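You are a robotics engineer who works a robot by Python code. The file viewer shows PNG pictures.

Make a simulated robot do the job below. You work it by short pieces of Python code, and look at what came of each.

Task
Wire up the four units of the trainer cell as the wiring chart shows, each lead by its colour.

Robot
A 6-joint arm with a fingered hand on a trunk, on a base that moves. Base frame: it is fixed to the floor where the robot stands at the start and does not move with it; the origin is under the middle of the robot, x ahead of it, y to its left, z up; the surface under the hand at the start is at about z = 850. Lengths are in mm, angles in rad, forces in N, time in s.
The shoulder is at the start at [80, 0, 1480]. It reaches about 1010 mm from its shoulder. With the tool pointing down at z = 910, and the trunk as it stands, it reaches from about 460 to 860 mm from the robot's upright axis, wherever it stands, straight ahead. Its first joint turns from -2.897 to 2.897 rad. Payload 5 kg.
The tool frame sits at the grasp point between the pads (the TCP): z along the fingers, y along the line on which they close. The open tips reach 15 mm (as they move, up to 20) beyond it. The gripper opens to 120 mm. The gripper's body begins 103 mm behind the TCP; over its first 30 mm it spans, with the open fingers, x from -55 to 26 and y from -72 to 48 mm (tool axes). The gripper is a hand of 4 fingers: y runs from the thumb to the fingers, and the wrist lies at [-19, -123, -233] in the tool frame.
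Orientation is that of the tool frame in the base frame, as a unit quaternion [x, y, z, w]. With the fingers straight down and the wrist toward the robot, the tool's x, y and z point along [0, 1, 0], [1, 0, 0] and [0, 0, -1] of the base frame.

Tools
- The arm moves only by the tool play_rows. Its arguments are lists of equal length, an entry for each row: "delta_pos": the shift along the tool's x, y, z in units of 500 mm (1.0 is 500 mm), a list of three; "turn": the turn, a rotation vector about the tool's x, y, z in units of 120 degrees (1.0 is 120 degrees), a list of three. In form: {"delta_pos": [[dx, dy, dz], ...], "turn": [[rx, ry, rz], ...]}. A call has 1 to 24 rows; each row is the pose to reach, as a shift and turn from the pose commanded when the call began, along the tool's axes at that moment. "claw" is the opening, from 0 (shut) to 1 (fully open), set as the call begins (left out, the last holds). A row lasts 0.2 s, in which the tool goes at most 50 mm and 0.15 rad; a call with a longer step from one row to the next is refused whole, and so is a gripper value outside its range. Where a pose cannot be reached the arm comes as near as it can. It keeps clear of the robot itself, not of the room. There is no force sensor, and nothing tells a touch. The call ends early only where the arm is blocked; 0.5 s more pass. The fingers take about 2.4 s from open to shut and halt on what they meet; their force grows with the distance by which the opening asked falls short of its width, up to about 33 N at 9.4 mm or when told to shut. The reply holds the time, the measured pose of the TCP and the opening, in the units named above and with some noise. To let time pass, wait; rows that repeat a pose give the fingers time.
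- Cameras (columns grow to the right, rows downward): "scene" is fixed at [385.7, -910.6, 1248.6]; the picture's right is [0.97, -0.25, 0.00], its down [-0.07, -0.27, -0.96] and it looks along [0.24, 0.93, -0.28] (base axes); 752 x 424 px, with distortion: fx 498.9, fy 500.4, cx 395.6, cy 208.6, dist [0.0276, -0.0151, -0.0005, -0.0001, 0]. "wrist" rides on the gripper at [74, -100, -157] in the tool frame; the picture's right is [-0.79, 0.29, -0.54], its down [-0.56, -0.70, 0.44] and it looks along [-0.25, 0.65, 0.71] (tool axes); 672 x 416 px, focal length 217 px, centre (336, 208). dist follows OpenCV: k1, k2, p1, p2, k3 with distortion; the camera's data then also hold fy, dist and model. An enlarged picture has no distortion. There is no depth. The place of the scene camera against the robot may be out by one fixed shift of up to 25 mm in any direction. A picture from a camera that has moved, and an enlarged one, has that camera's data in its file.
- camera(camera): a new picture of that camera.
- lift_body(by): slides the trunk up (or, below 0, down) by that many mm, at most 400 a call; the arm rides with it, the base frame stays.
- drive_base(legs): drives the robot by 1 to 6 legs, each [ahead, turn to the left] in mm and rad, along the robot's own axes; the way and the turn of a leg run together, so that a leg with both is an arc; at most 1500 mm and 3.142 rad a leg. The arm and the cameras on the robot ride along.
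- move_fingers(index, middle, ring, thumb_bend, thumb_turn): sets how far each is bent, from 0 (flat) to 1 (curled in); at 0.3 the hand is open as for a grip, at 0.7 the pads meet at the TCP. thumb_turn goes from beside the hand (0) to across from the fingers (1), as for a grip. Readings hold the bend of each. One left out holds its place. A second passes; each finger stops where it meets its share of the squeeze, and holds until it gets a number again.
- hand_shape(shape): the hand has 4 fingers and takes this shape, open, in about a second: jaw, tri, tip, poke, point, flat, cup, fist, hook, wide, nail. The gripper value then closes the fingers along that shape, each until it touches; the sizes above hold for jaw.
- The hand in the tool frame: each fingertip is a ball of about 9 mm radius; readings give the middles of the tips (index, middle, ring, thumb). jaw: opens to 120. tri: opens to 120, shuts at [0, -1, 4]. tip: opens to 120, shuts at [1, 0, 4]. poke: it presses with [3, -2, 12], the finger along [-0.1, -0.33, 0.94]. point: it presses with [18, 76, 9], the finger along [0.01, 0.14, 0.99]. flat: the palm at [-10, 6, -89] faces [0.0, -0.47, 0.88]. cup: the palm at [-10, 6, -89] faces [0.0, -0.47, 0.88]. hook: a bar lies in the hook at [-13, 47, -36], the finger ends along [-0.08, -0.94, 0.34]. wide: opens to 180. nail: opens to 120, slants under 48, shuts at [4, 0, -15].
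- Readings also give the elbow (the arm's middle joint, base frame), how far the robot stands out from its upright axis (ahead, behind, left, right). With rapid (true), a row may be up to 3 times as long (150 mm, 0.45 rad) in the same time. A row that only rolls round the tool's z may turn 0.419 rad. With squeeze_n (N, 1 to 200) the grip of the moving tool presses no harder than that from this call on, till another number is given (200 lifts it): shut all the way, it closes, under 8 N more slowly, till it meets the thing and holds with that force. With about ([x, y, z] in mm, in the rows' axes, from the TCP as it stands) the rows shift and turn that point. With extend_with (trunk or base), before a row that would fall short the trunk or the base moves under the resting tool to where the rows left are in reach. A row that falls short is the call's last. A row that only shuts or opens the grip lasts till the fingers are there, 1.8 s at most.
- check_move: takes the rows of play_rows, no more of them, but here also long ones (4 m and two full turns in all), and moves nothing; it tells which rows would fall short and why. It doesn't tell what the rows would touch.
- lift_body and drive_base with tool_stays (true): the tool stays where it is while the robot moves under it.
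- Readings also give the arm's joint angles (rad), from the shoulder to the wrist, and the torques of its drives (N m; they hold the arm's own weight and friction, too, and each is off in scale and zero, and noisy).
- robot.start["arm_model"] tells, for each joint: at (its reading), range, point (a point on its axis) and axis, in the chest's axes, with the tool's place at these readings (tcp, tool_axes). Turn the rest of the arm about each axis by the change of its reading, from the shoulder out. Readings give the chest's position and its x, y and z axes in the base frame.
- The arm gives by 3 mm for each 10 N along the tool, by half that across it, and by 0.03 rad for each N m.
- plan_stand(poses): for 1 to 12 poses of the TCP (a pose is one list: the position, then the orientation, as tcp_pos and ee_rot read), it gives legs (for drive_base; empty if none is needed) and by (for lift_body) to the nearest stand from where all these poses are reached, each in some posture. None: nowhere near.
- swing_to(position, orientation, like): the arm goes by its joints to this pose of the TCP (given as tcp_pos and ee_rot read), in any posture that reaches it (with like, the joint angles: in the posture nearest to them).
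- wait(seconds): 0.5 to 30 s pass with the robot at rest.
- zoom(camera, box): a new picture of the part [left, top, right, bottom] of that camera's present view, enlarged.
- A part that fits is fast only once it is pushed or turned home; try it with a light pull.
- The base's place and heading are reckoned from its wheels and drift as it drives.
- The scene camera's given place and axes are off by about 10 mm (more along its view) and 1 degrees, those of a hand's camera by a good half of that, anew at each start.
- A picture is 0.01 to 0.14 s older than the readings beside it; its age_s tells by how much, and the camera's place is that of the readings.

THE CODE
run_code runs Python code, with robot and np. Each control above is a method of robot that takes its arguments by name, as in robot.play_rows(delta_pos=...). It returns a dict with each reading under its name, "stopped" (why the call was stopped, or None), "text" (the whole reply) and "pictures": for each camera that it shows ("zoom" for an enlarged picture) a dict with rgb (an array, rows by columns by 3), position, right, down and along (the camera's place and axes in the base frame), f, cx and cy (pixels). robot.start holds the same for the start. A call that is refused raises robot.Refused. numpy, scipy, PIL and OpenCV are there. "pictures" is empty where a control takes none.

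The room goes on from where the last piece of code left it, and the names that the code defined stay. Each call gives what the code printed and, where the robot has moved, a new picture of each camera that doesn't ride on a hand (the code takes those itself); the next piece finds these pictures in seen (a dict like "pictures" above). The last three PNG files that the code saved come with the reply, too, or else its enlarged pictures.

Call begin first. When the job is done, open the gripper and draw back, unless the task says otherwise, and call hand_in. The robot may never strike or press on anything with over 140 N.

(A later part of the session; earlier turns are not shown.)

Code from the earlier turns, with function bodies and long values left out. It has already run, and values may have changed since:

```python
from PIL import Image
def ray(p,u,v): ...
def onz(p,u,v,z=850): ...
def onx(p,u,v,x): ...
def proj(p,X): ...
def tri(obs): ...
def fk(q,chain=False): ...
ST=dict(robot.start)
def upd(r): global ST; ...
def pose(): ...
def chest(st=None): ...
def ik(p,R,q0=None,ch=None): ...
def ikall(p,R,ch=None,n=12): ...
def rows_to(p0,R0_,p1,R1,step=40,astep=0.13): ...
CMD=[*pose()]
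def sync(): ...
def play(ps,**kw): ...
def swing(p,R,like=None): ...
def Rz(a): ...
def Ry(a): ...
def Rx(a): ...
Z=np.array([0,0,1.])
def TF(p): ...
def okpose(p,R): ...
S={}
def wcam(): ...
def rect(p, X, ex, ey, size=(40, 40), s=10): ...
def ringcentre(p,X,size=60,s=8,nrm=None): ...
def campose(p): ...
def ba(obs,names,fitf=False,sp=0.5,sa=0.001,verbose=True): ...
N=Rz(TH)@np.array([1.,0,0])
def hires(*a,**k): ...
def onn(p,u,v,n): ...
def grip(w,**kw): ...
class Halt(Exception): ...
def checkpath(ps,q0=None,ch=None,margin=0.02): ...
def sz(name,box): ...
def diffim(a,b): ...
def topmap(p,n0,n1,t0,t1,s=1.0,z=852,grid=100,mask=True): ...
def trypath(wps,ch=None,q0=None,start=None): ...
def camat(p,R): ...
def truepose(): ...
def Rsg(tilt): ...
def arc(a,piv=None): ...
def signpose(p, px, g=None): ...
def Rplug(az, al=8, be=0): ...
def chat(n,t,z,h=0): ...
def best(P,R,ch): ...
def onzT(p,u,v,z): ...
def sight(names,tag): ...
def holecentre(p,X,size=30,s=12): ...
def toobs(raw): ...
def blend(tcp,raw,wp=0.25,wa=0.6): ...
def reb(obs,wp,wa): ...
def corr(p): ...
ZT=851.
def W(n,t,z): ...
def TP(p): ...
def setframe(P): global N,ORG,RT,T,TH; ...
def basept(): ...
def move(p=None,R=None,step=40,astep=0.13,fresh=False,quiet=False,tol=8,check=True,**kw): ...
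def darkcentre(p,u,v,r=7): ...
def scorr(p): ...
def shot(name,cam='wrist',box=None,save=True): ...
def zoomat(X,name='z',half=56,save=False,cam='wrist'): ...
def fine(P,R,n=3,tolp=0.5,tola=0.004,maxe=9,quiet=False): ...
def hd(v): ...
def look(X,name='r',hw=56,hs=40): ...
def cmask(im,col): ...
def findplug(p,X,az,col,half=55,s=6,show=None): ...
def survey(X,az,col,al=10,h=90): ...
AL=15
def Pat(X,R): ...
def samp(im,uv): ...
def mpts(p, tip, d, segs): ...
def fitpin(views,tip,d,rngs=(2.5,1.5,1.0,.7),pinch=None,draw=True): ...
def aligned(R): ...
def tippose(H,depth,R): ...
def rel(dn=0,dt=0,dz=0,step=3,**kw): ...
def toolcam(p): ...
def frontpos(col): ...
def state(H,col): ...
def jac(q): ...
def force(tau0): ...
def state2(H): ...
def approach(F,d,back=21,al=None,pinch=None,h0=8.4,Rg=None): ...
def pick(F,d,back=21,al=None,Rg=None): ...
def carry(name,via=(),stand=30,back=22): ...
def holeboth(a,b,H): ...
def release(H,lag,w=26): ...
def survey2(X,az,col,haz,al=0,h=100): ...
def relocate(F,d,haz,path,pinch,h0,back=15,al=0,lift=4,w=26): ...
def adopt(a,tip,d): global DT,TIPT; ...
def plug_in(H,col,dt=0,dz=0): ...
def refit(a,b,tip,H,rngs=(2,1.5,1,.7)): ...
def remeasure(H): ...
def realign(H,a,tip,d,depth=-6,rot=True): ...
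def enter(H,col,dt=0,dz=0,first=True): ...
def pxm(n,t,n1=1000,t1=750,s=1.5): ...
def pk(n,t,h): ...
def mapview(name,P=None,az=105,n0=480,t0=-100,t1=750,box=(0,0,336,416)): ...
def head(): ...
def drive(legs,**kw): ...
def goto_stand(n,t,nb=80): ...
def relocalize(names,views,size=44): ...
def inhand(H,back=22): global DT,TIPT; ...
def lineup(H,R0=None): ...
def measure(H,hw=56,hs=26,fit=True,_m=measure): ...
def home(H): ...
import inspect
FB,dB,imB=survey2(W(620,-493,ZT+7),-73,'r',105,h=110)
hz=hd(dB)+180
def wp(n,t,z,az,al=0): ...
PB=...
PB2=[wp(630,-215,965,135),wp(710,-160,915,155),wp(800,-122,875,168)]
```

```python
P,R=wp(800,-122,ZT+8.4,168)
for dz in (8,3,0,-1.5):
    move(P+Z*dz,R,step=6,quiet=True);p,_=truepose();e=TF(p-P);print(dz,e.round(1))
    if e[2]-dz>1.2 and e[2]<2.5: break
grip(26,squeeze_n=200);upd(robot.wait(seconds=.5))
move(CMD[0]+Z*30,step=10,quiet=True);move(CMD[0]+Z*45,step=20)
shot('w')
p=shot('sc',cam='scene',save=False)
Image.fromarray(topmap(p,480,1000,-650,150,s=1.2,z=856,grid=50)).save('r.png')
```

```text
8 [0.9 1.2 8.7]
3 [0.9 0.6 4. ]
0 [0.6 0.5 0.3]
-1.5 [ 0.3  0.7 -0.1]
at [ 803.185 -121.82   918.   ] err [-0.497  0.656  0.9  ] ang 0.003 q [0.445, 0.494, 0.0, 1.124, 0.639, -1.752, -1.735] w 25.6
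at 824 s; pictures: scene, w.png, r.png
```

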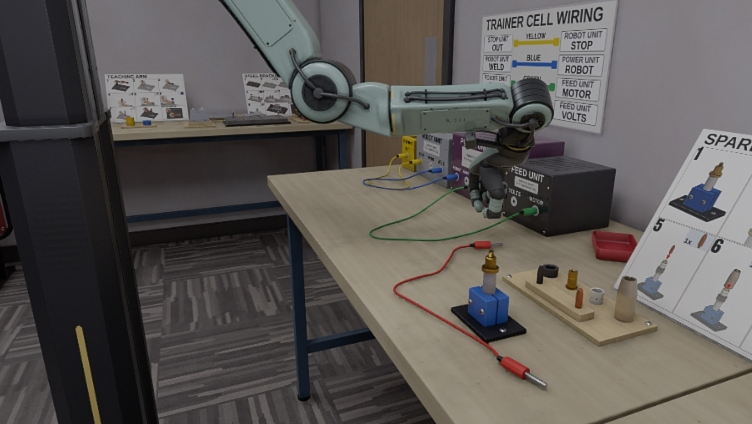

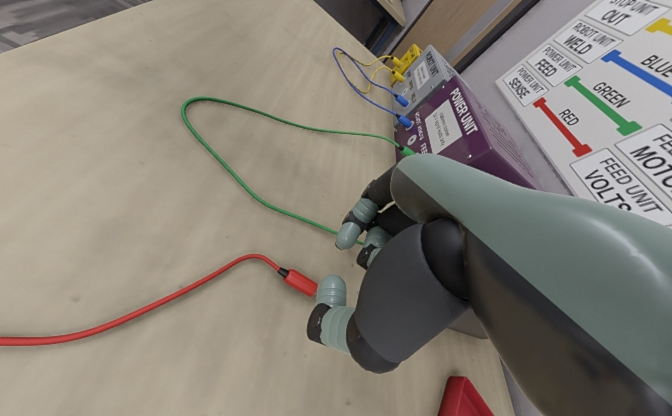

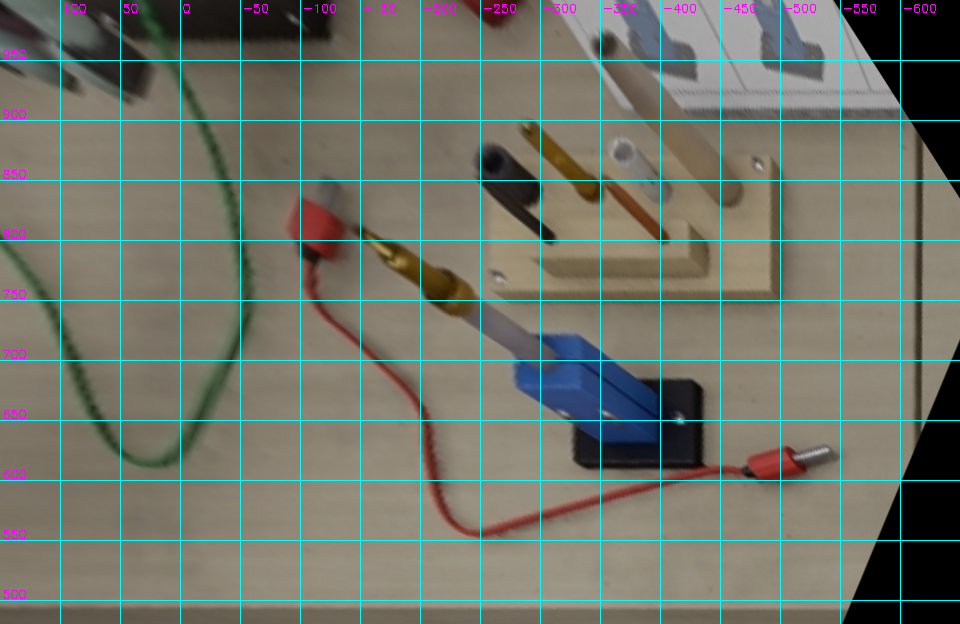

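```python
wps=[(W(780,-150,1030),Rplug(140,0)),(W(660,-400,1040),Rplug(105,0)),(W(650,-535,1030),Rplug(100,0))]
print(trypath(wps))
for P,R in wps: move(P,R,tol=12)
FA,dA,imA=survey2(W(612,-497,ZT+7),-78,'r',102,h=110)
Image.fromarray(imA).save('r.png')
hz=hd(dA)+180
g=TP(FA-dA*19)
PA=[wp(g[0],g[1],860,hz),wp(g[0]-6,g[1],900,hz),wp(585,-475,975,hz),wp(570,-400,990,hz),wp(580,-300,990,115),wp(650,-235,960,138),wp(725,-210,900,156),wp(730,-208,875,160),wp(730,-208,860,160),wp(730,-208,940,160)]
print(trypath(PA))
```

```text
(True, array([ 1.161,  0.687,  0.   ,  1.111,  0.627, -1.618, -1.252]))
at [ 780.144 -149.053 1029.1  ] err [ 0.144  0.947 -0.9  ] ang 0.005 q [0.531, 0.36, 0.0, 1.676, 0.66, -1.841, -1.164] w 25.6
at [ 661.229 -398.226 1043.   ] err [1.229 1.774 3.   ] ang 0.003 q [1.037, 0.417, 0.0, 1.621, 0.639, -1.792, -1.079] w 25.7
at [ 650.562 -535.345 1032.4  ] err [ 0.562 -0.345  2.4  ] ang 0.007 q [1.161, 0.684, 0.0, 1.121, 0.627, -1.62, -1.251] w 25.7
at [ 645.916 -544.228  961.7  ] err [-0.933 -3.518  0.7  ] ang 0.005 q [1.171, 0.719, 0.0, 0.855, 0.639, -1.466, -1.419] w 25.7
plug front [ 615.4 -515.4] az -74.3 len 35.9 width 16.0 +-0.0
(True, array([ 0.658,  0.407,  0.   ,  1.281,  0.638, -1.853, -1.754]))
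at 830 s; pictures: scene, r.png
```

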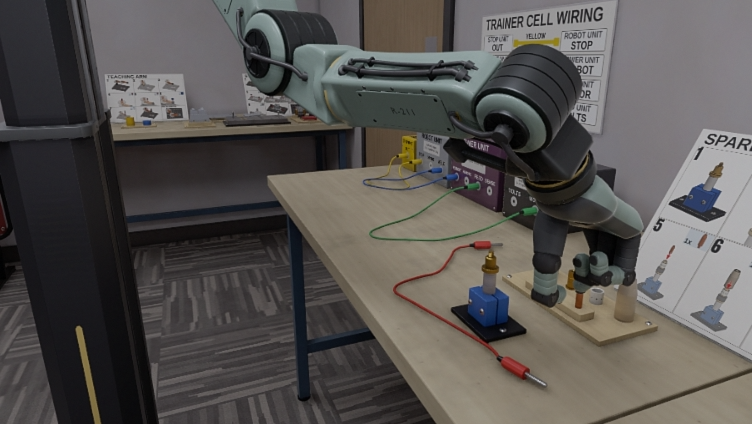

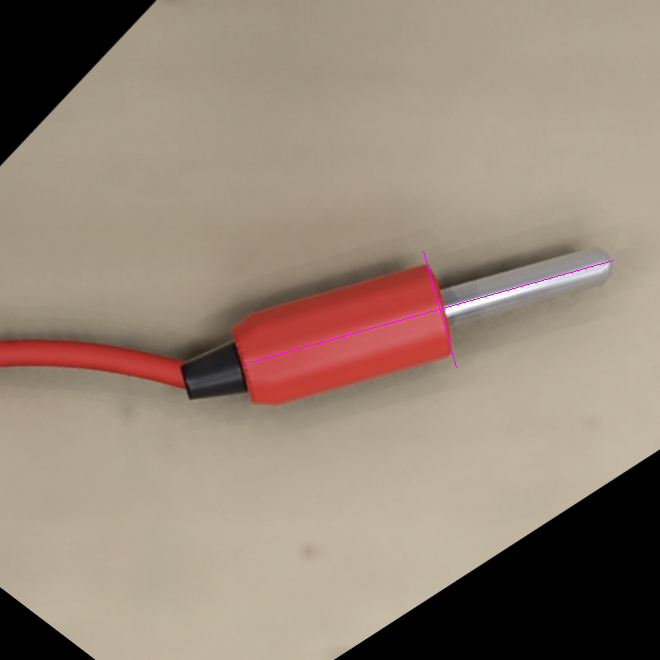

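```python
G,Pg,Rg=pick(FA,dA,back=19,Rg=Rplug(hz,0))
if not 9<ST['grip_width']<14: raise Halt('grip')
for P,R in PA[1:5]:
    move(P,R,step=15,astep=.07,tol=10)
    if ST['grip_width']<5: raise Halt('lost')
shot('w')
```

```text
fine err [-0.149 -1.193 -0.095] [ 0.475 -0.39  -3.824]
9 [-1.5 -0.3  9.2] 21.12 6.68
4 [-0.4  0.5  3.9] 20.43 6.65
1 [-1.3  0.5  0.8] 20.25 5.86
-1 [-1.2  0.3  0. ] 17.6 6.06
-2.5 [-1.5  0.4  0.2] 17.4 4.43
closed 12.7 [5.4, 13.9, -14.6] [2.3, -16.9, -16.8]
lifted 11.7 [4.6, 13.0, -15.0] [2.3, -16.9, -16.8]
at [ 601.556 -499.544  882.3  ] err [-4.019  1.002 -1.9  ] ang 0.005 q [1.213, 0.578, 0.0, 0.874, 0.653, -1.426, -1.578] w 11.6
at [ 584.117 -477.952  958.1  ] err [-2.175  0.528 -1.1  ] ang 0.008 q [1.225, 0.483, 0.0, 1.262, 0.642, -1.674, -1.417] w 10.8
at [ 570.343 -401.863  974.2  ] err [-0.949  1.617  0.   ] ang 0.007 q [1.201, 0.291, 0.0, 1.606, 0.653, -1.78, -1.306] w 10.8
at [ 580.445 -302.217  974.4  ] err [-1.391  1.009  0.2  ] ang 0.006 q [1.089, 0.126, 0.0, 1.831, 0.674, -1.852, -1.302] w 10.8
at 850 s; pictures: scene, r.png, w.png
```

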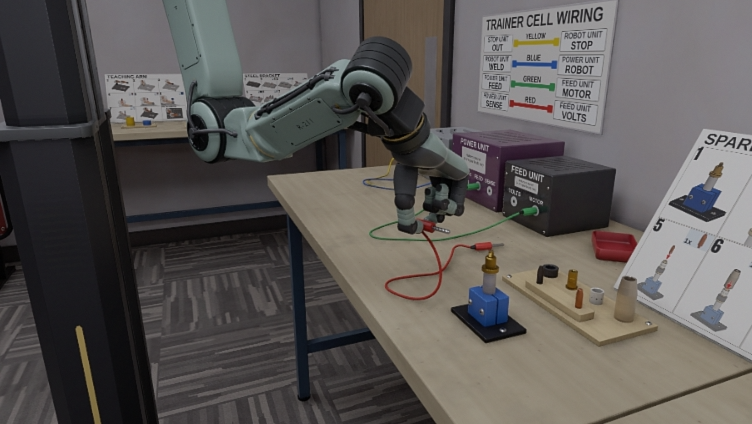

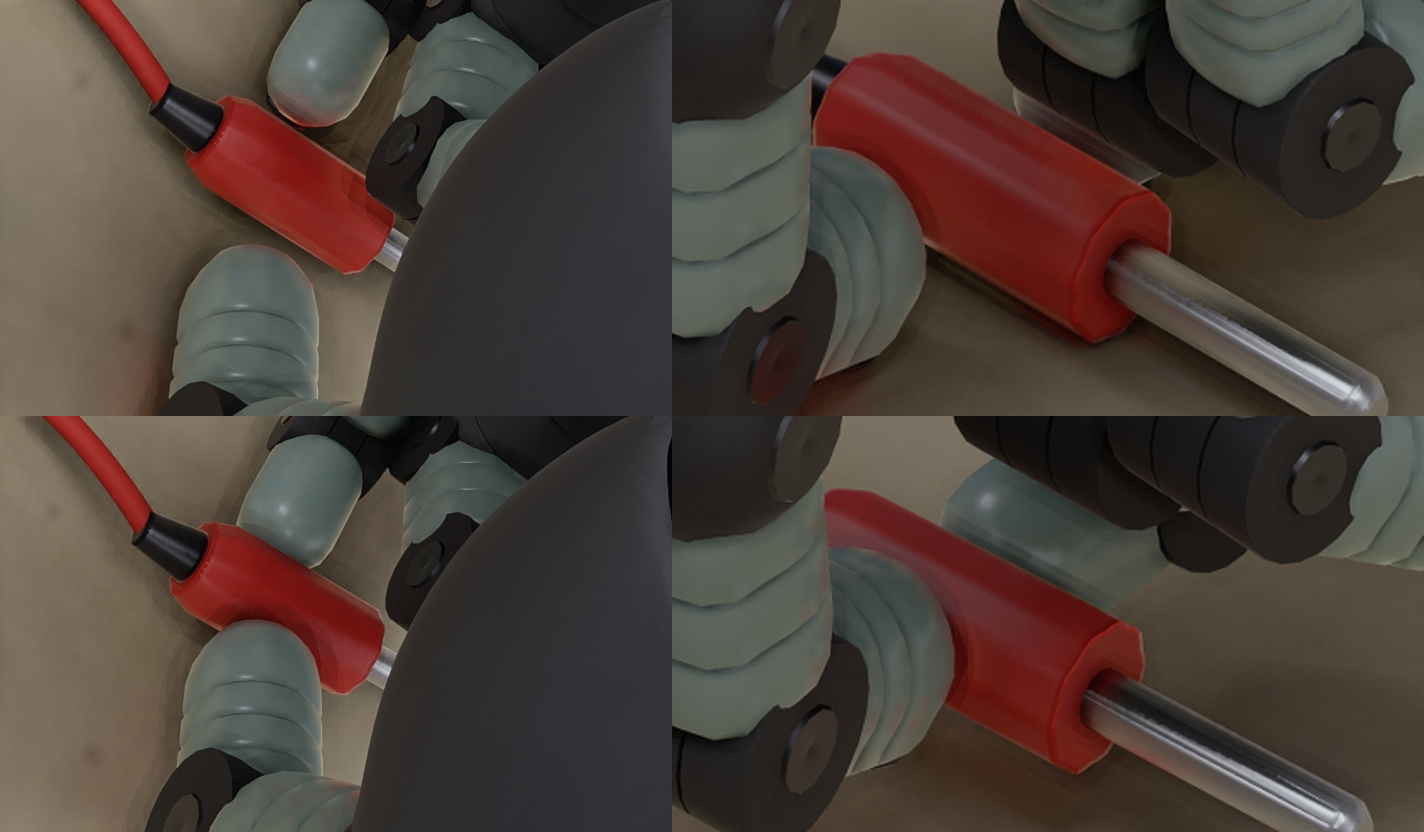

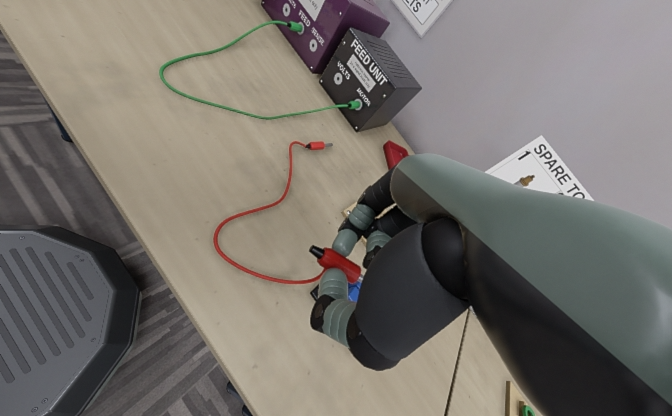

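```python
for P,R in PA[5:8]:
    move(P,R,step=15,astep=.07,tol=10)
    if ST['grip_width']<5: raise Halt('lost')
fine(*PA[7],n=2)
shot('w')
```

```text
at [ 650.002 -237.596  942.4  ] err [-2.948 -0.344 -1.8  ] ang 0.004 q [0.846, 0.192, 0.0, 1.653, 0.667, -1.861, -1.496] w 10.8
at [ 726.081 -208.533  884.1  ] err [-2.421  2.698 -0.1  ] ang 0.002 q [0.674, 0.377, 0.0, 1.21, 0.628, -1.74, -1.772] w 10.8
at [ 730.74  -207.245  856.7  ] err [-2.84   1.739 -2.5  ] ang 0.004 q [0.658, 0.422, 0.0, 1.061, 0.613, -1.691, -1.876] w 10.8
fine err [-0.707  0.405 -0.068] [-2.373 -5.348 -6.068]
at 856 s; pictures: scene, w.png
```

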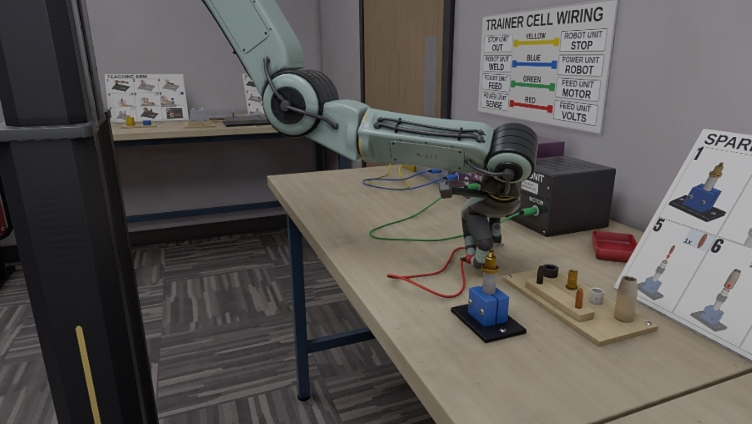

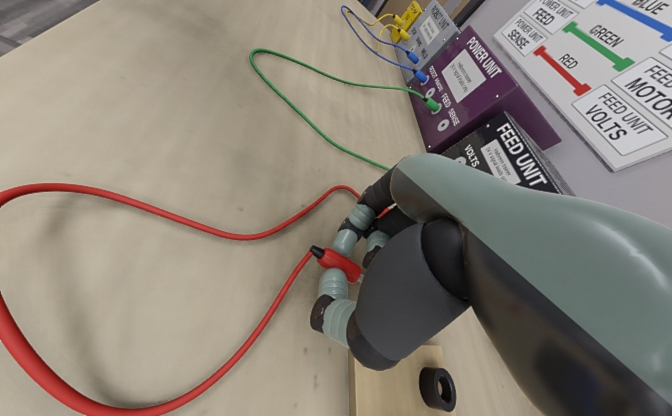

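```python
P,R=wp(730,-208,ZT+8.4,160)
for dz in (8,3,0,-1.5):
    move(P+Z*dz,R,step=6,quiet=True);p,_=truepose();e=TF(p-P);print(dz,e.round(1))
    if e[2]-dz>1.2 and e[2]<2.5: break
grip(26,squeeze_n=200);upd(robot.wait(seconds=.5))
move(CMD[0]+Z*30,step=10,quiet=True);move(CMD[0]+Z*50,step=20)
upd(robot.wait(seconds=1))
shot('w')
p=shot('sc',cam='scene',save=False)
Image.fromarray(topmap(p,480,1000,-650,150,s=1.2,z=856,grid=50)).save('r.png')
```

```text
8 [ 0.4 -0.4  7.6]
3 [-0.2 -0.6  2. ]
0 [-0.7 -0.1  0.9]
-1.5 [-0.5 -0.2  0.5]
at [ 732.797 -209.596  922.4  ] err [-0.782 -0.612  0.3  ] ang 0.011 q [0.661, 0.398, 0.0, 1.292, 0.639, -1.845, -1.756] w 27.5
at 863 s; pictures: scene, w.png, r.png
```

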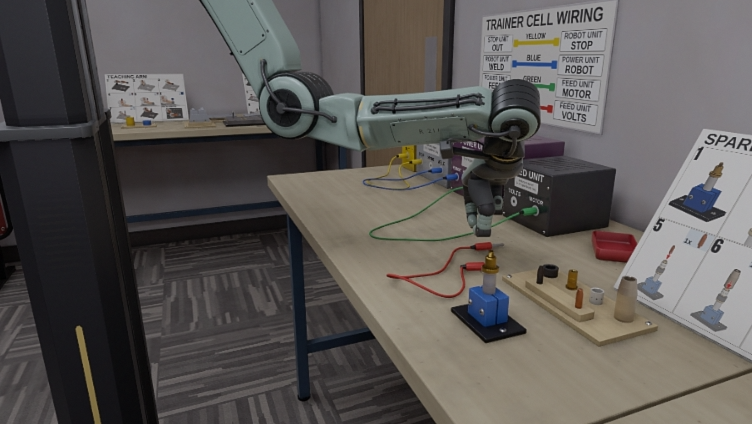

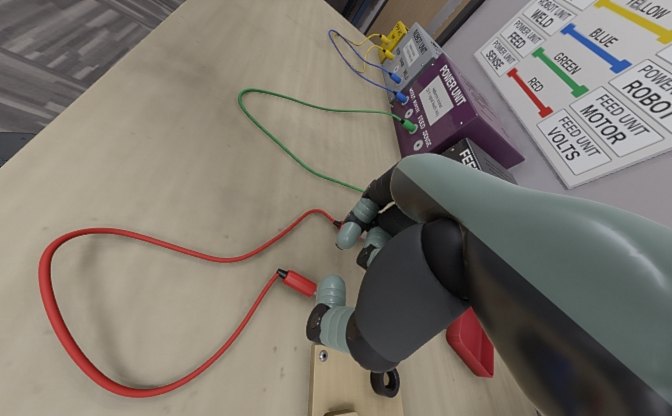

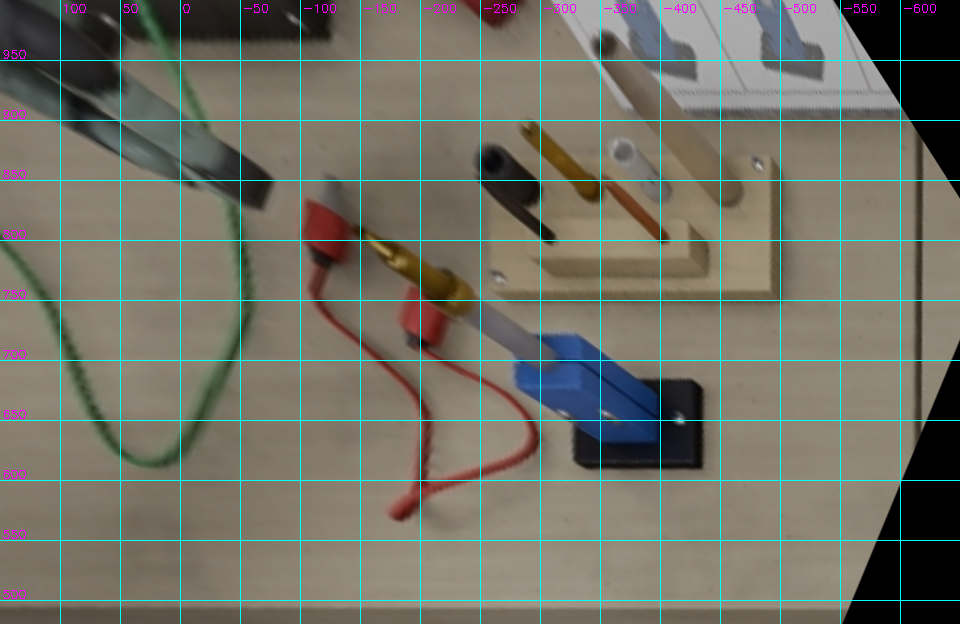

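```python
wps=[(W(760,-170,990),Rplug(120,0)),(W(760,-150,990),Rplug(40,8)),(W(765,-140,960),Rplug(-5,10))]
print(trypath(wps))
for P,R in wps: move(P,R,tol=12)
FB,dB,imB=survey(W(802,-124,ZT+7),-12,'r')
Image.fromarray(imB).save('r.png');shot('w')
H=S['SENSE'];print(TP(H))
```

```text
(True, array([ 0.026,  0.143,  0.   ,  1.743, -0.662, -1.715,  1.528]))
at [ 758.567 -170.24   988.4  ] err [-1.433 -0.24  -1.6  ] ang 0.011 q [0.576, 0.211, 0.0, 1.766, 0.562, -1.634, -0.96] w 27.5
at [ 759.739 -150.683  990.6  ] err [-0.261 -0.683  0.6  ] ang 0.007 q [0.241, 0.01, 0.0, 2.004, -0.274, -1.408, 0.641] w 27.5
at [ 765.446 -138.931  958.6  ] err [ 0.446  1.069 -1.4  ] ang 0.010 q [0.023, 0.143, 0.0, 1.742, -0.668, -1.717, 1.538] w 27.5
at [ 765.816 -135.952  940.2  ] err [ 2.21   0.334 -0.8  ] ang 0.005 q [0.005, 0.171, 0.0, 1.651, -0.682, -1.751, 1.684] w 27.5
plug front [ 818.9 -128.6] az -9.5 len 35.7 width 16.1 +-0.0
[970.  111.4 901.2]
at 871 s; pictures: scene, r.png, w.png
```

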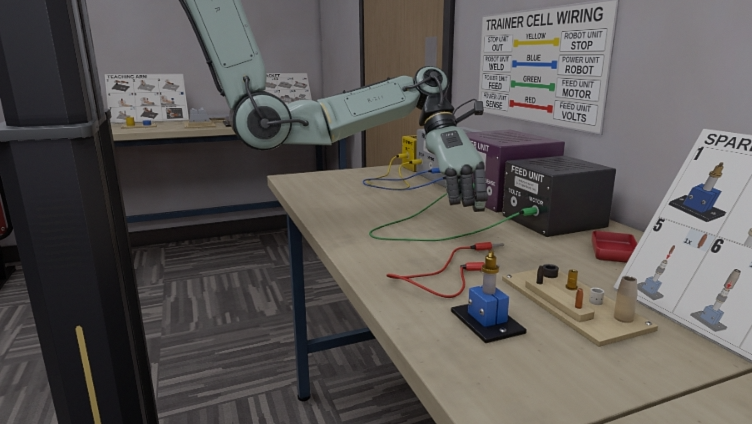

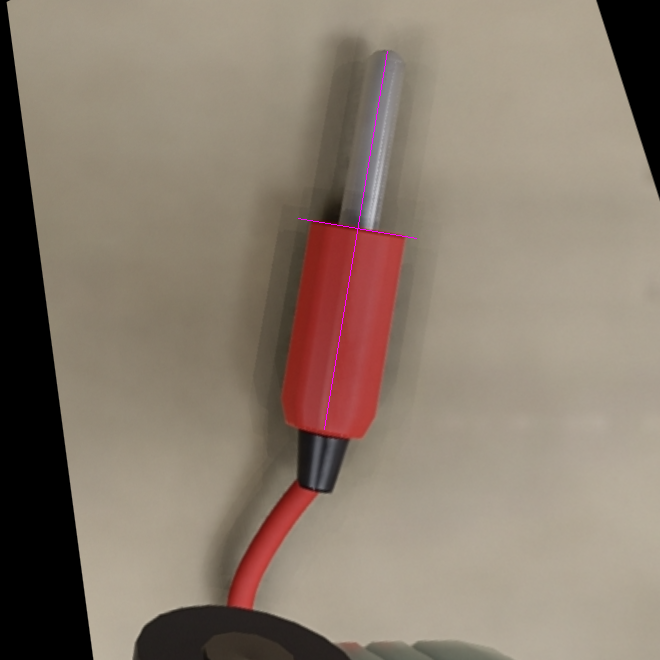

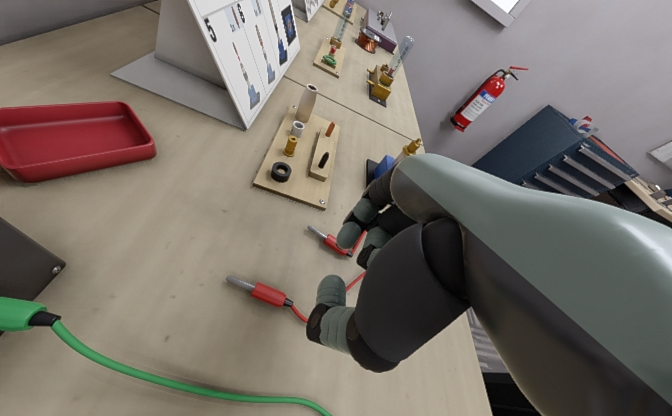

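```python
G,Pg,Rg=pick(FB,dB,back=22)
```

```text
fine err [ 1.109 -0.653 -0.814] [-1.043 -2.379  3.999]
9 [-0.9 -0.2  8. ] 13.19 6.87
4 [-0.9 -1.   3.1] 12.64 6.99
1 [-0.6  0.2 -0.1] 13.13 6.66
-1 [-0.5  0.7 -0.4] 12.17 7.25
-2.5 [-0.7  0.4  0.3] 10.85 5.75
closed 11.1 [5.5, 13.6, -14.8] [2.9, -18.0, -18.0]
lifted 10.3 [5.5, 13.6, -14.8] [2.4, -18.2, -15.8]
at 882 s; pictures: scene, r.png
```

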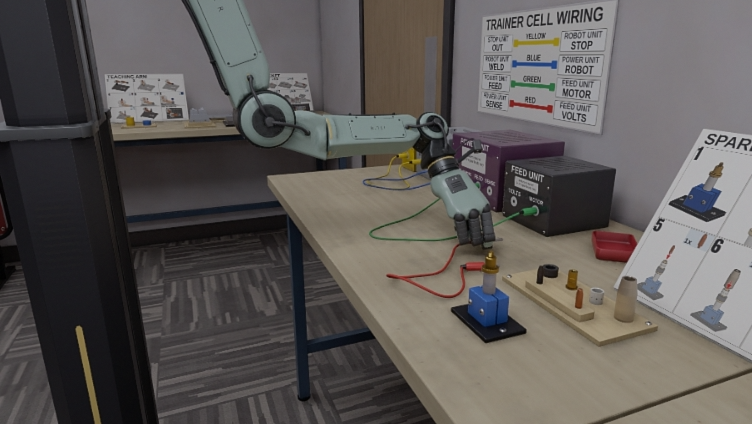

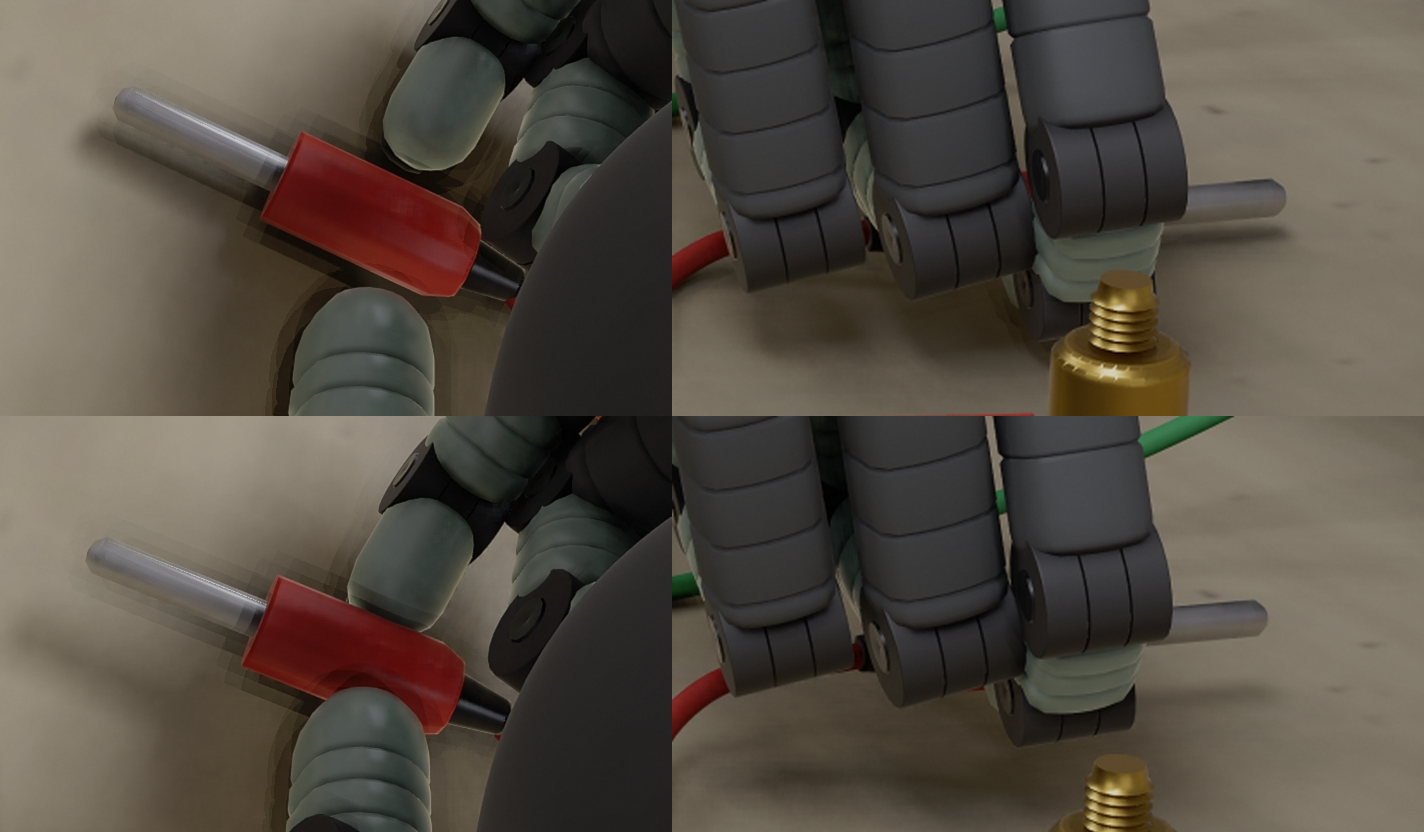

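```python
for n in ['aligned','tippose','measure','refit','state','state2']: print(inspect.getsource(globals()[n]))
H=S['SENSE']
def wq(n,t,z,az,be=0): 
    R=Rplug(az,AL,be);return (Pat(W(n,t,z),R),R)
wps=[(CMD[0]+Z*35,CMD[1]),wq(825,-70,935,-10),wq(850,40,935,-15,10),wq(882,112,925,-22,22)]
print(trypath(wps+[wq(888,111,902,0,22),wq(960,111,902,0,22)]))
for i,(P,R) in enumerate(wps):
    move(P,R,step=8 if i==0 else 15,astep=.07,tol=10)
    if ST['grip_width']<5: raise Halt('lost')
fine(*wps[-1],n=2)
a,b=inhand(H)
```

```text
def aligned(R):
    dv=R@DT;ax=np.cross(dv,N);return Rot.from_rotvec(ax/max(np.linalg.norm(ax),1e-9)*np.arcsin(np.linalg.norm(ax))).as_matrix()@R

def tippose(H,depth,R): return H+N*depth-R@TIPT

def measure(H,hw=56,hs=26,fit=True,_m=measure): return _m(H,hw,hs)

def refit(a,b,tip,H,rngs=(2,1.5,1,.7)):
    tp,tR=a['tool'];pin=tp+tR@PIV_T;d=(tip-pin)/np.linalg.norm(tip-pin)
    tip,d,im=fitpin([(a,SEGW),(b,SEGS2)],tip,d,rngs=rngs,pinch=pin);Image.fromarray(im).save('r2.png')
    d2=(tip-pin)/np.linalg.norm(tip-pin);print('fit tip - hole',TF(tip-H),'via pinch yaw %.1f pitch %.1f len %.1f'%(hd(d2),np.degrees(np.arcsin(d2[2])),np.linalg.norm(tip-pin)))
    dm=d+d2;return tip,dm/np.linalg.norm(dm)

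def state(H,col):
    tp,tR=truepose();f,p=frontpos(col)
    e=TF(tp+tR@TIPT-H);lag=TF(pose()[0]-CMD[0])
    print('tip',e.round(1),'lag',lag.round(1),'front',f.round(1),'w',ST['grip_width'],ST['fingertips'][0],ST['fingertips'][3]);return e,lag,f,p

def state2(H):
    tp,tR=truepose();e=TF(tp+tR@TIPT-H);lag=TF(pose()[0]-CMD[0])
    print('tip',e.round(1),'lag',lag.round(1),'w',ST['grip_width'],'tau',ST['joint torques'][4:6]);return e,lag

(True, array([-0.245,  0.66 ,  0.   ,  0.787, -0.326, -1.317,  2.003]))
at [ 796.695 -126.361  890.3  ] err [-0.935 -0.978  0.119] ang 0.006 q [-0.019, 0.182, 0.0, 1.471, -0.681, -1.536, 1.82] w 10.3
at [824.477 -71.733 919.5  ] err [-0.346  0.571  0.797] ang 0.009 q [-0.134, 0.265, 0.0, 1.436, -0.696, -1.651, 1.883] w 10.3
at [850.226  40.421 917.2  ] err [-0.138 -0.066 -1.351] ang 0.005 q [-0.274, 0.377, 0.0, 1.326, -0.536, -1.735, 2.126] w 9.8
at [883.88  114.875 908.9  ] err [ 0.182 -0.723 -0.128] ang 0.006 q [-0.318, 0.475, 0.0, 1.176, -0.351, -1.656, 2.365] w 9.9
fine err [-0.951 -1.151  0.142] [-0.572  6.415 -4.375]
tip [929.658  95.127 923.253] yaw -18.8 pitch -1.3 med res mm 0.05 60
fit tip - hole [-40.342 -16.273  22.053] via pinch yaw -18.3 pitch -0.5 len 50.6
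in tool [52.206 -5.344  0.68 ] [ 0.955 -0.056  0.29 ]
at 891 s; pictures: scene, r.png, r2.png
```

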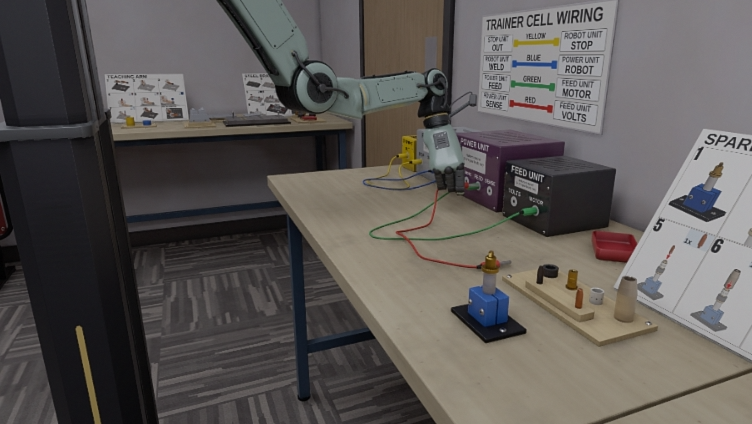

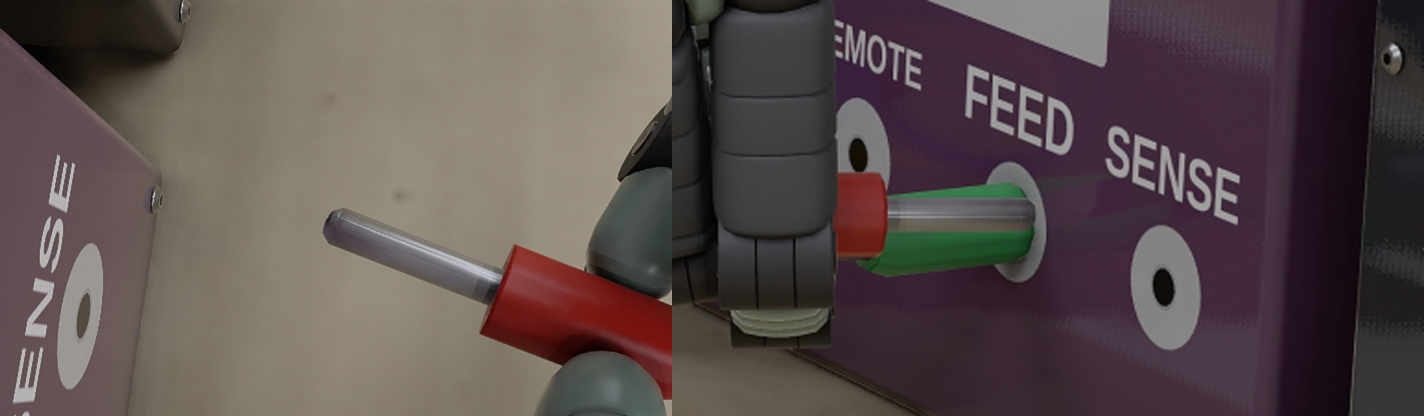

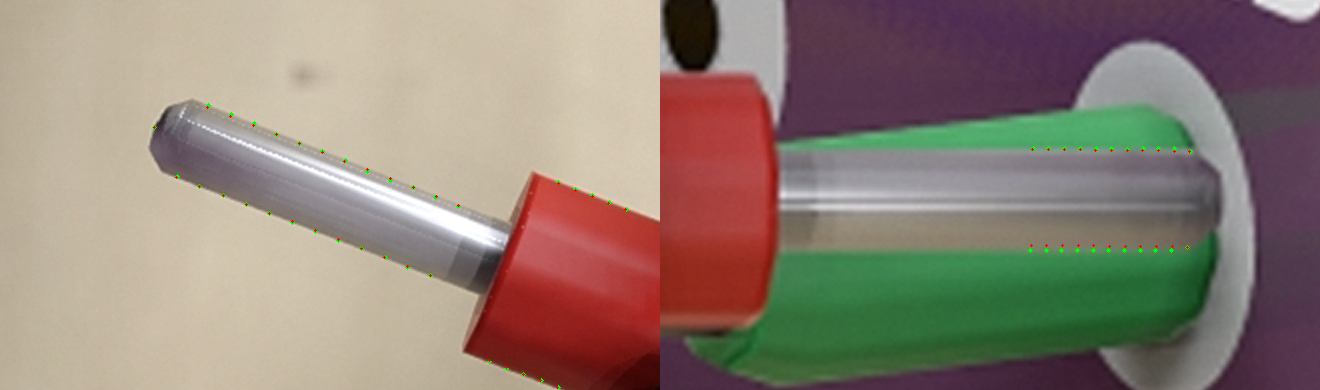

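```python
X=holeboth(a,b,H)
a,b,tip,d=lineup(H,Rplug(0,AL,22))
X=holeboth(a,b,H)
```

```text
hole wrist [ 0.    -1.42  -1.525] scene [ 0.     0.08  -0.075]
hole both [-0.665 -1.244  0.356] [0.1988560663357165, 0.1988560663357692]
fine err [0.782 0.302 0.306] [-1.429  4.732  1.033]
predicted tip - hole [-7.89   0.452  0.425] yaw 0.0 pitch -0.2
tip [962.169 112.015 900.646] yaw -0.2 pitch -3.4 med res mm 0.10 54
fit tip - hole [-7.831  0.615 -0.554] via pinch yaw 0.5 pitch -1.0 len 50.7
hole wrist [ 0.    -0.654 -1.697] scene [-0.     0.037 -0.085]
hole both [-0.298 -0.446  0.068] [0.024996825680719738, 0.02499682568059819]
at 896 s; pictures: scene, r.png, r2.png
```

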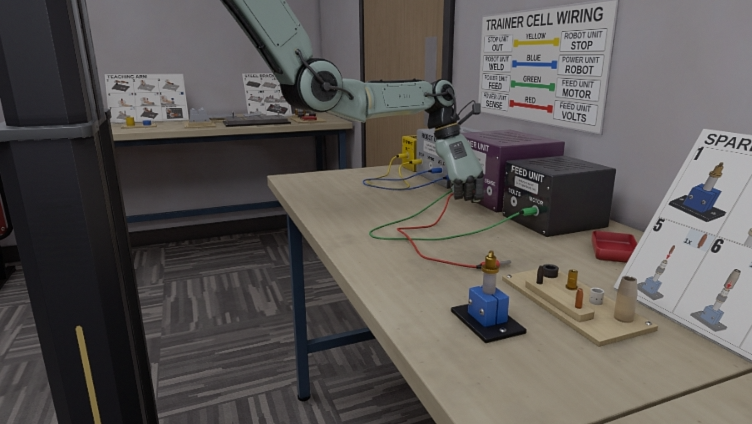

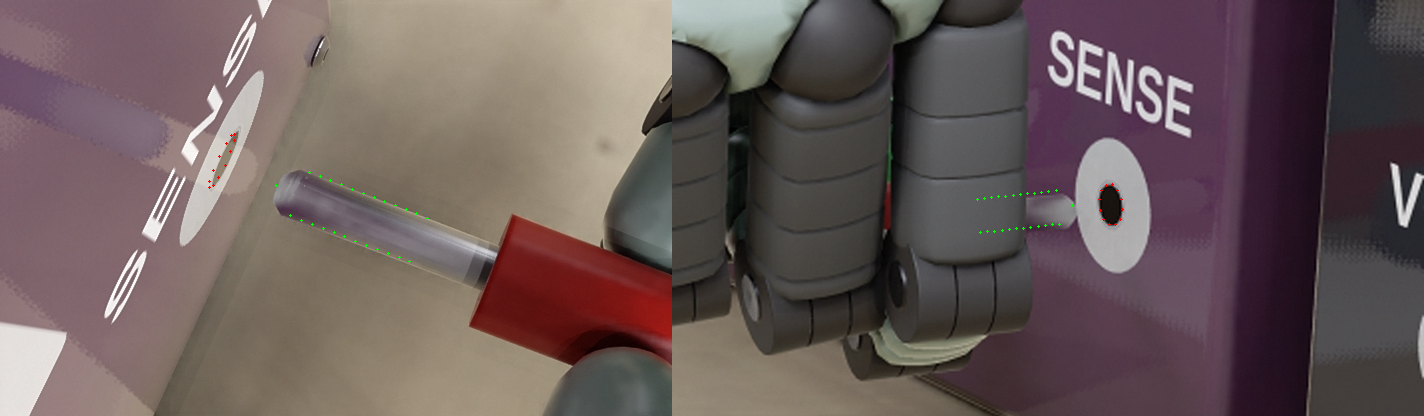

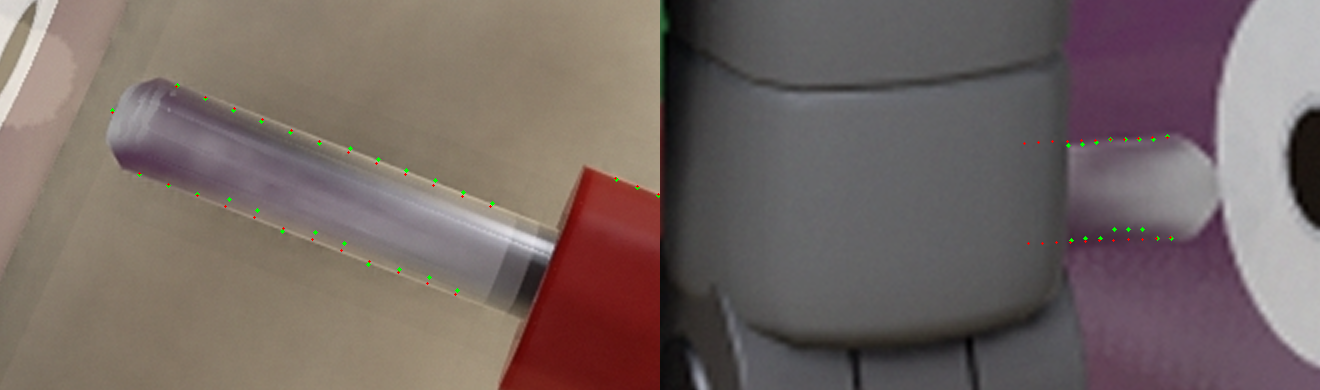

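```python
adopt(a,tip,d)
ok=enter(H,'r',-1.0,0.6)
if ok:
    e,lag=home(H)
look(H-N*15,hw=56,hs=26);
```

```text
tip [-7.8  0.6 -0.6] lag [-0.1 -0.4  0.6] front [-0.1 -0.1] w 9.6 [4.4, 12.9, -14.6] [3.6, -18.2, -17.0]
tip [ 1.2 -0.2  0.6] lag [1.  0.2 1.3] front [-0.1 -0.1] w 9.6 [4.4, 12.9, -14.6] [3.6, -18.2, -17.0]
tip [ 3.2 -0.7 -0.1] lag [-1.  -0.7  0.5] front [-0.1 -0.1] w 9.6 [4.4, 12.9, -14.6] [3.6, -18.2, -17.0]
tip [ 7.9 -0.8 -0.7] lag [ 0.3 -0.3  0. ] front [-0.1 -0.1] w 9.6 [4.4, 12.9, -14.6] [3.6, -18.2, -17.0]
tip [11.3 -0.8 -0.4] lag [-0.4  0.1  0.1] front [0.5 0.6] w 9.9 [4.4, 12.9, -14.6] [2.4, -18.0, -16.6]
tip [13.3  0.  -0.9] lag [-2.7  0.2 -0.5] front [1.6 1.8] w 10.3 [4.6, 12.6, -15.3] [1.8, -18.2, -16.2]
tip [13.5 -0.3 -1.2] lag [-2.4 -0.1 -0.7] w 8.9 tau [-0.84, 1.18]
tip [17.6 -0.8 -1.6] lag [-1.8 -0.3 -1.6] w 8.5 tau [-0.99, 1.28]
tip [19.1 -0.4 -1.1] lag [-2.8  0.6  0. ] w 8.4 tau [-1.32, 1.46]
tip [20.4 -0.4 -1.2] lag [-4.3  0.5 -0.6] w 8.4 tau [-1.3, 2.22]
tip [21.5 -0.7 -1.1] lag [-6.5  0.3  0. ] w 8.4 tau [-1.67, 2.5]
tip [27.7 -1.3 -1.1] lag [-3.4 -0.7 -0.9] w 8.4 tau [-1.4, 2.08]
tip [28.7 -0.4 -0.7] lag [-3.7 -0.1  0. ] w 8.4 tau [-1.52, 2.34]
tip [30.4 -0.9 -0.5] lag [-4.7 -0.2  0.1] w 7.9 tau [-1.63, 1.98]
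tip [31.9 -0.9 -1.4] lag [-5.3 -0.5 -1.2] w 7.9 tau [-1.52, 2.23]
tip [32.2 -0.8 -1.4] lag [-7.  -0.3 -1.2] w 7.9 tau [-1.74, 3.16]
tip [32.1 -1.2 -1.5] lag [-8.8 -0.3 -1.1] w 7.9 tau [-1.87, 3.46]
tip [32.6 -0.9 -0.8] lag [-10.3   0.2  -0.1] w 8.3 tau [-1.93, 4.11]
at 908 s; pictures: scene, r.png
```

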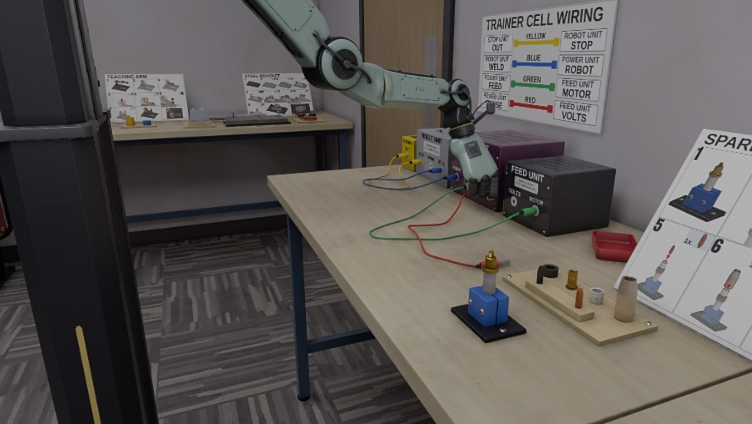

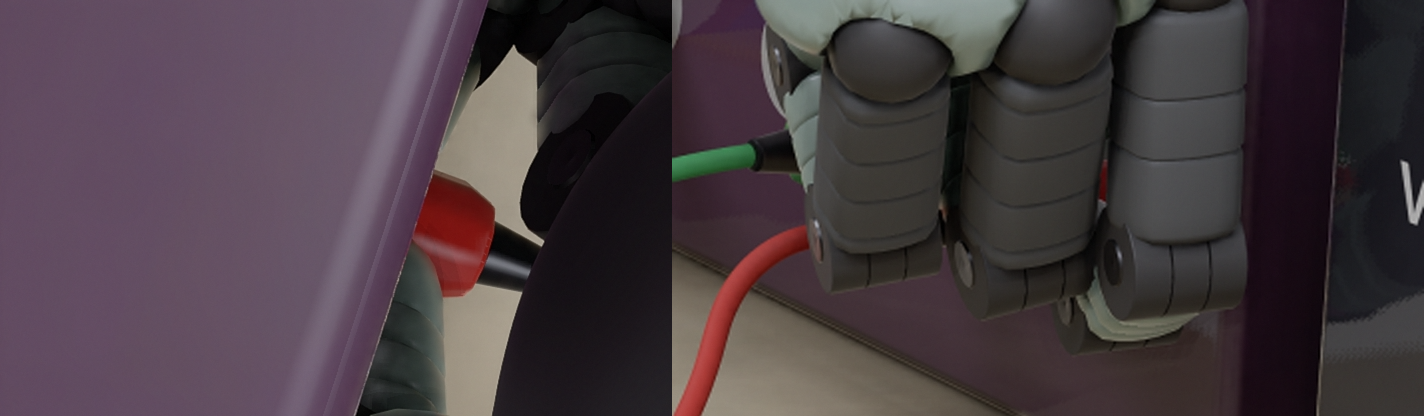

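```python
a,b=release(H,lag,w=21)
```

```text
at [899.907 115.072 938.1  ] err [1.19  1.562 0.725] ang 0.003 q [-0.278, 0.457, 0.0, 1.292, -0.33, -1.621, 2.004] w 22.3
at 914 s; pictures: scene, r.png
```

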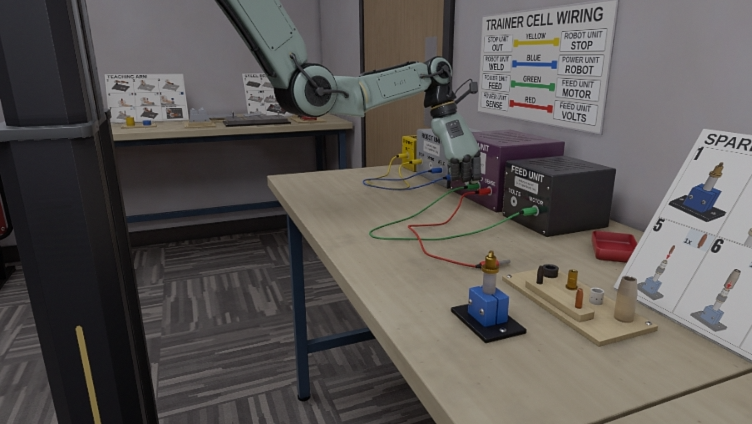

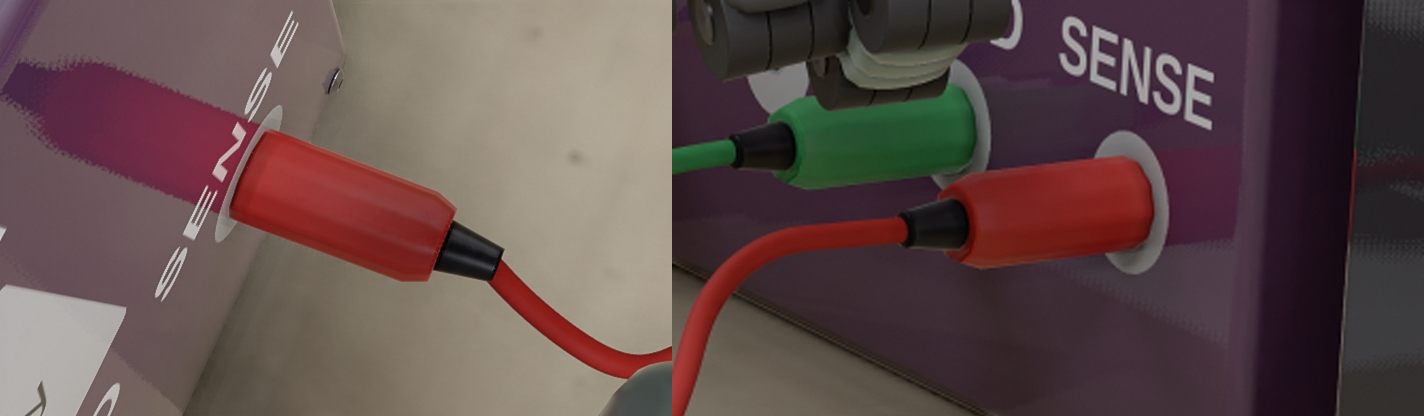

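```python
grip(26,squeeze_n=200)
p=shot('sc',cam='scene',box=[360,160,600,295],save=True)
wps=[(W(830,60,980),Rplug(0,12,0)),(W(740,-150,980),Rplug(-10,10))]
print(trypath(wps))
for P,R in wps: move(P,R,tol=12)
FA,dA,imA=survey(W(738,-200,ZT+7),-15,'r')
Image.fromarray(imA).save('r.png');shot('w')
```

```text
(True, array([ 0.042,  0.126,  0.   ,  1.827, -0.685, -1.81 ,  1.539]))
at [830.666  62.044 982.8  ] err [0.666 2.044 2.8  ] ang 0.007 q [-0.37, 0.346, 0.0, 1.52, -0.702, -1.854, 1.803] w 26.0
at [ 739.25  -150.275  981.3  ] err [-0.75  -0.275  1.3  ] ang 0.006 q [0.044, 0.12, 0.0, 1.841, -0.681, -1.813, 1.534] w 26.0
at [ 698.485 -211.454  941.   ] err [-0.531 -1.195  0.   ] ang 0.005 q [0.195, 0.051, 0.0, 1.806, -0.66, -1.7, 1.548] w 26.0
plug front [ 778.3 -211.2] az -2.6 len 35.6 width 16.5 +-0.1
at 919 s; pictures: scene, sc.png, r.png, w.png
```

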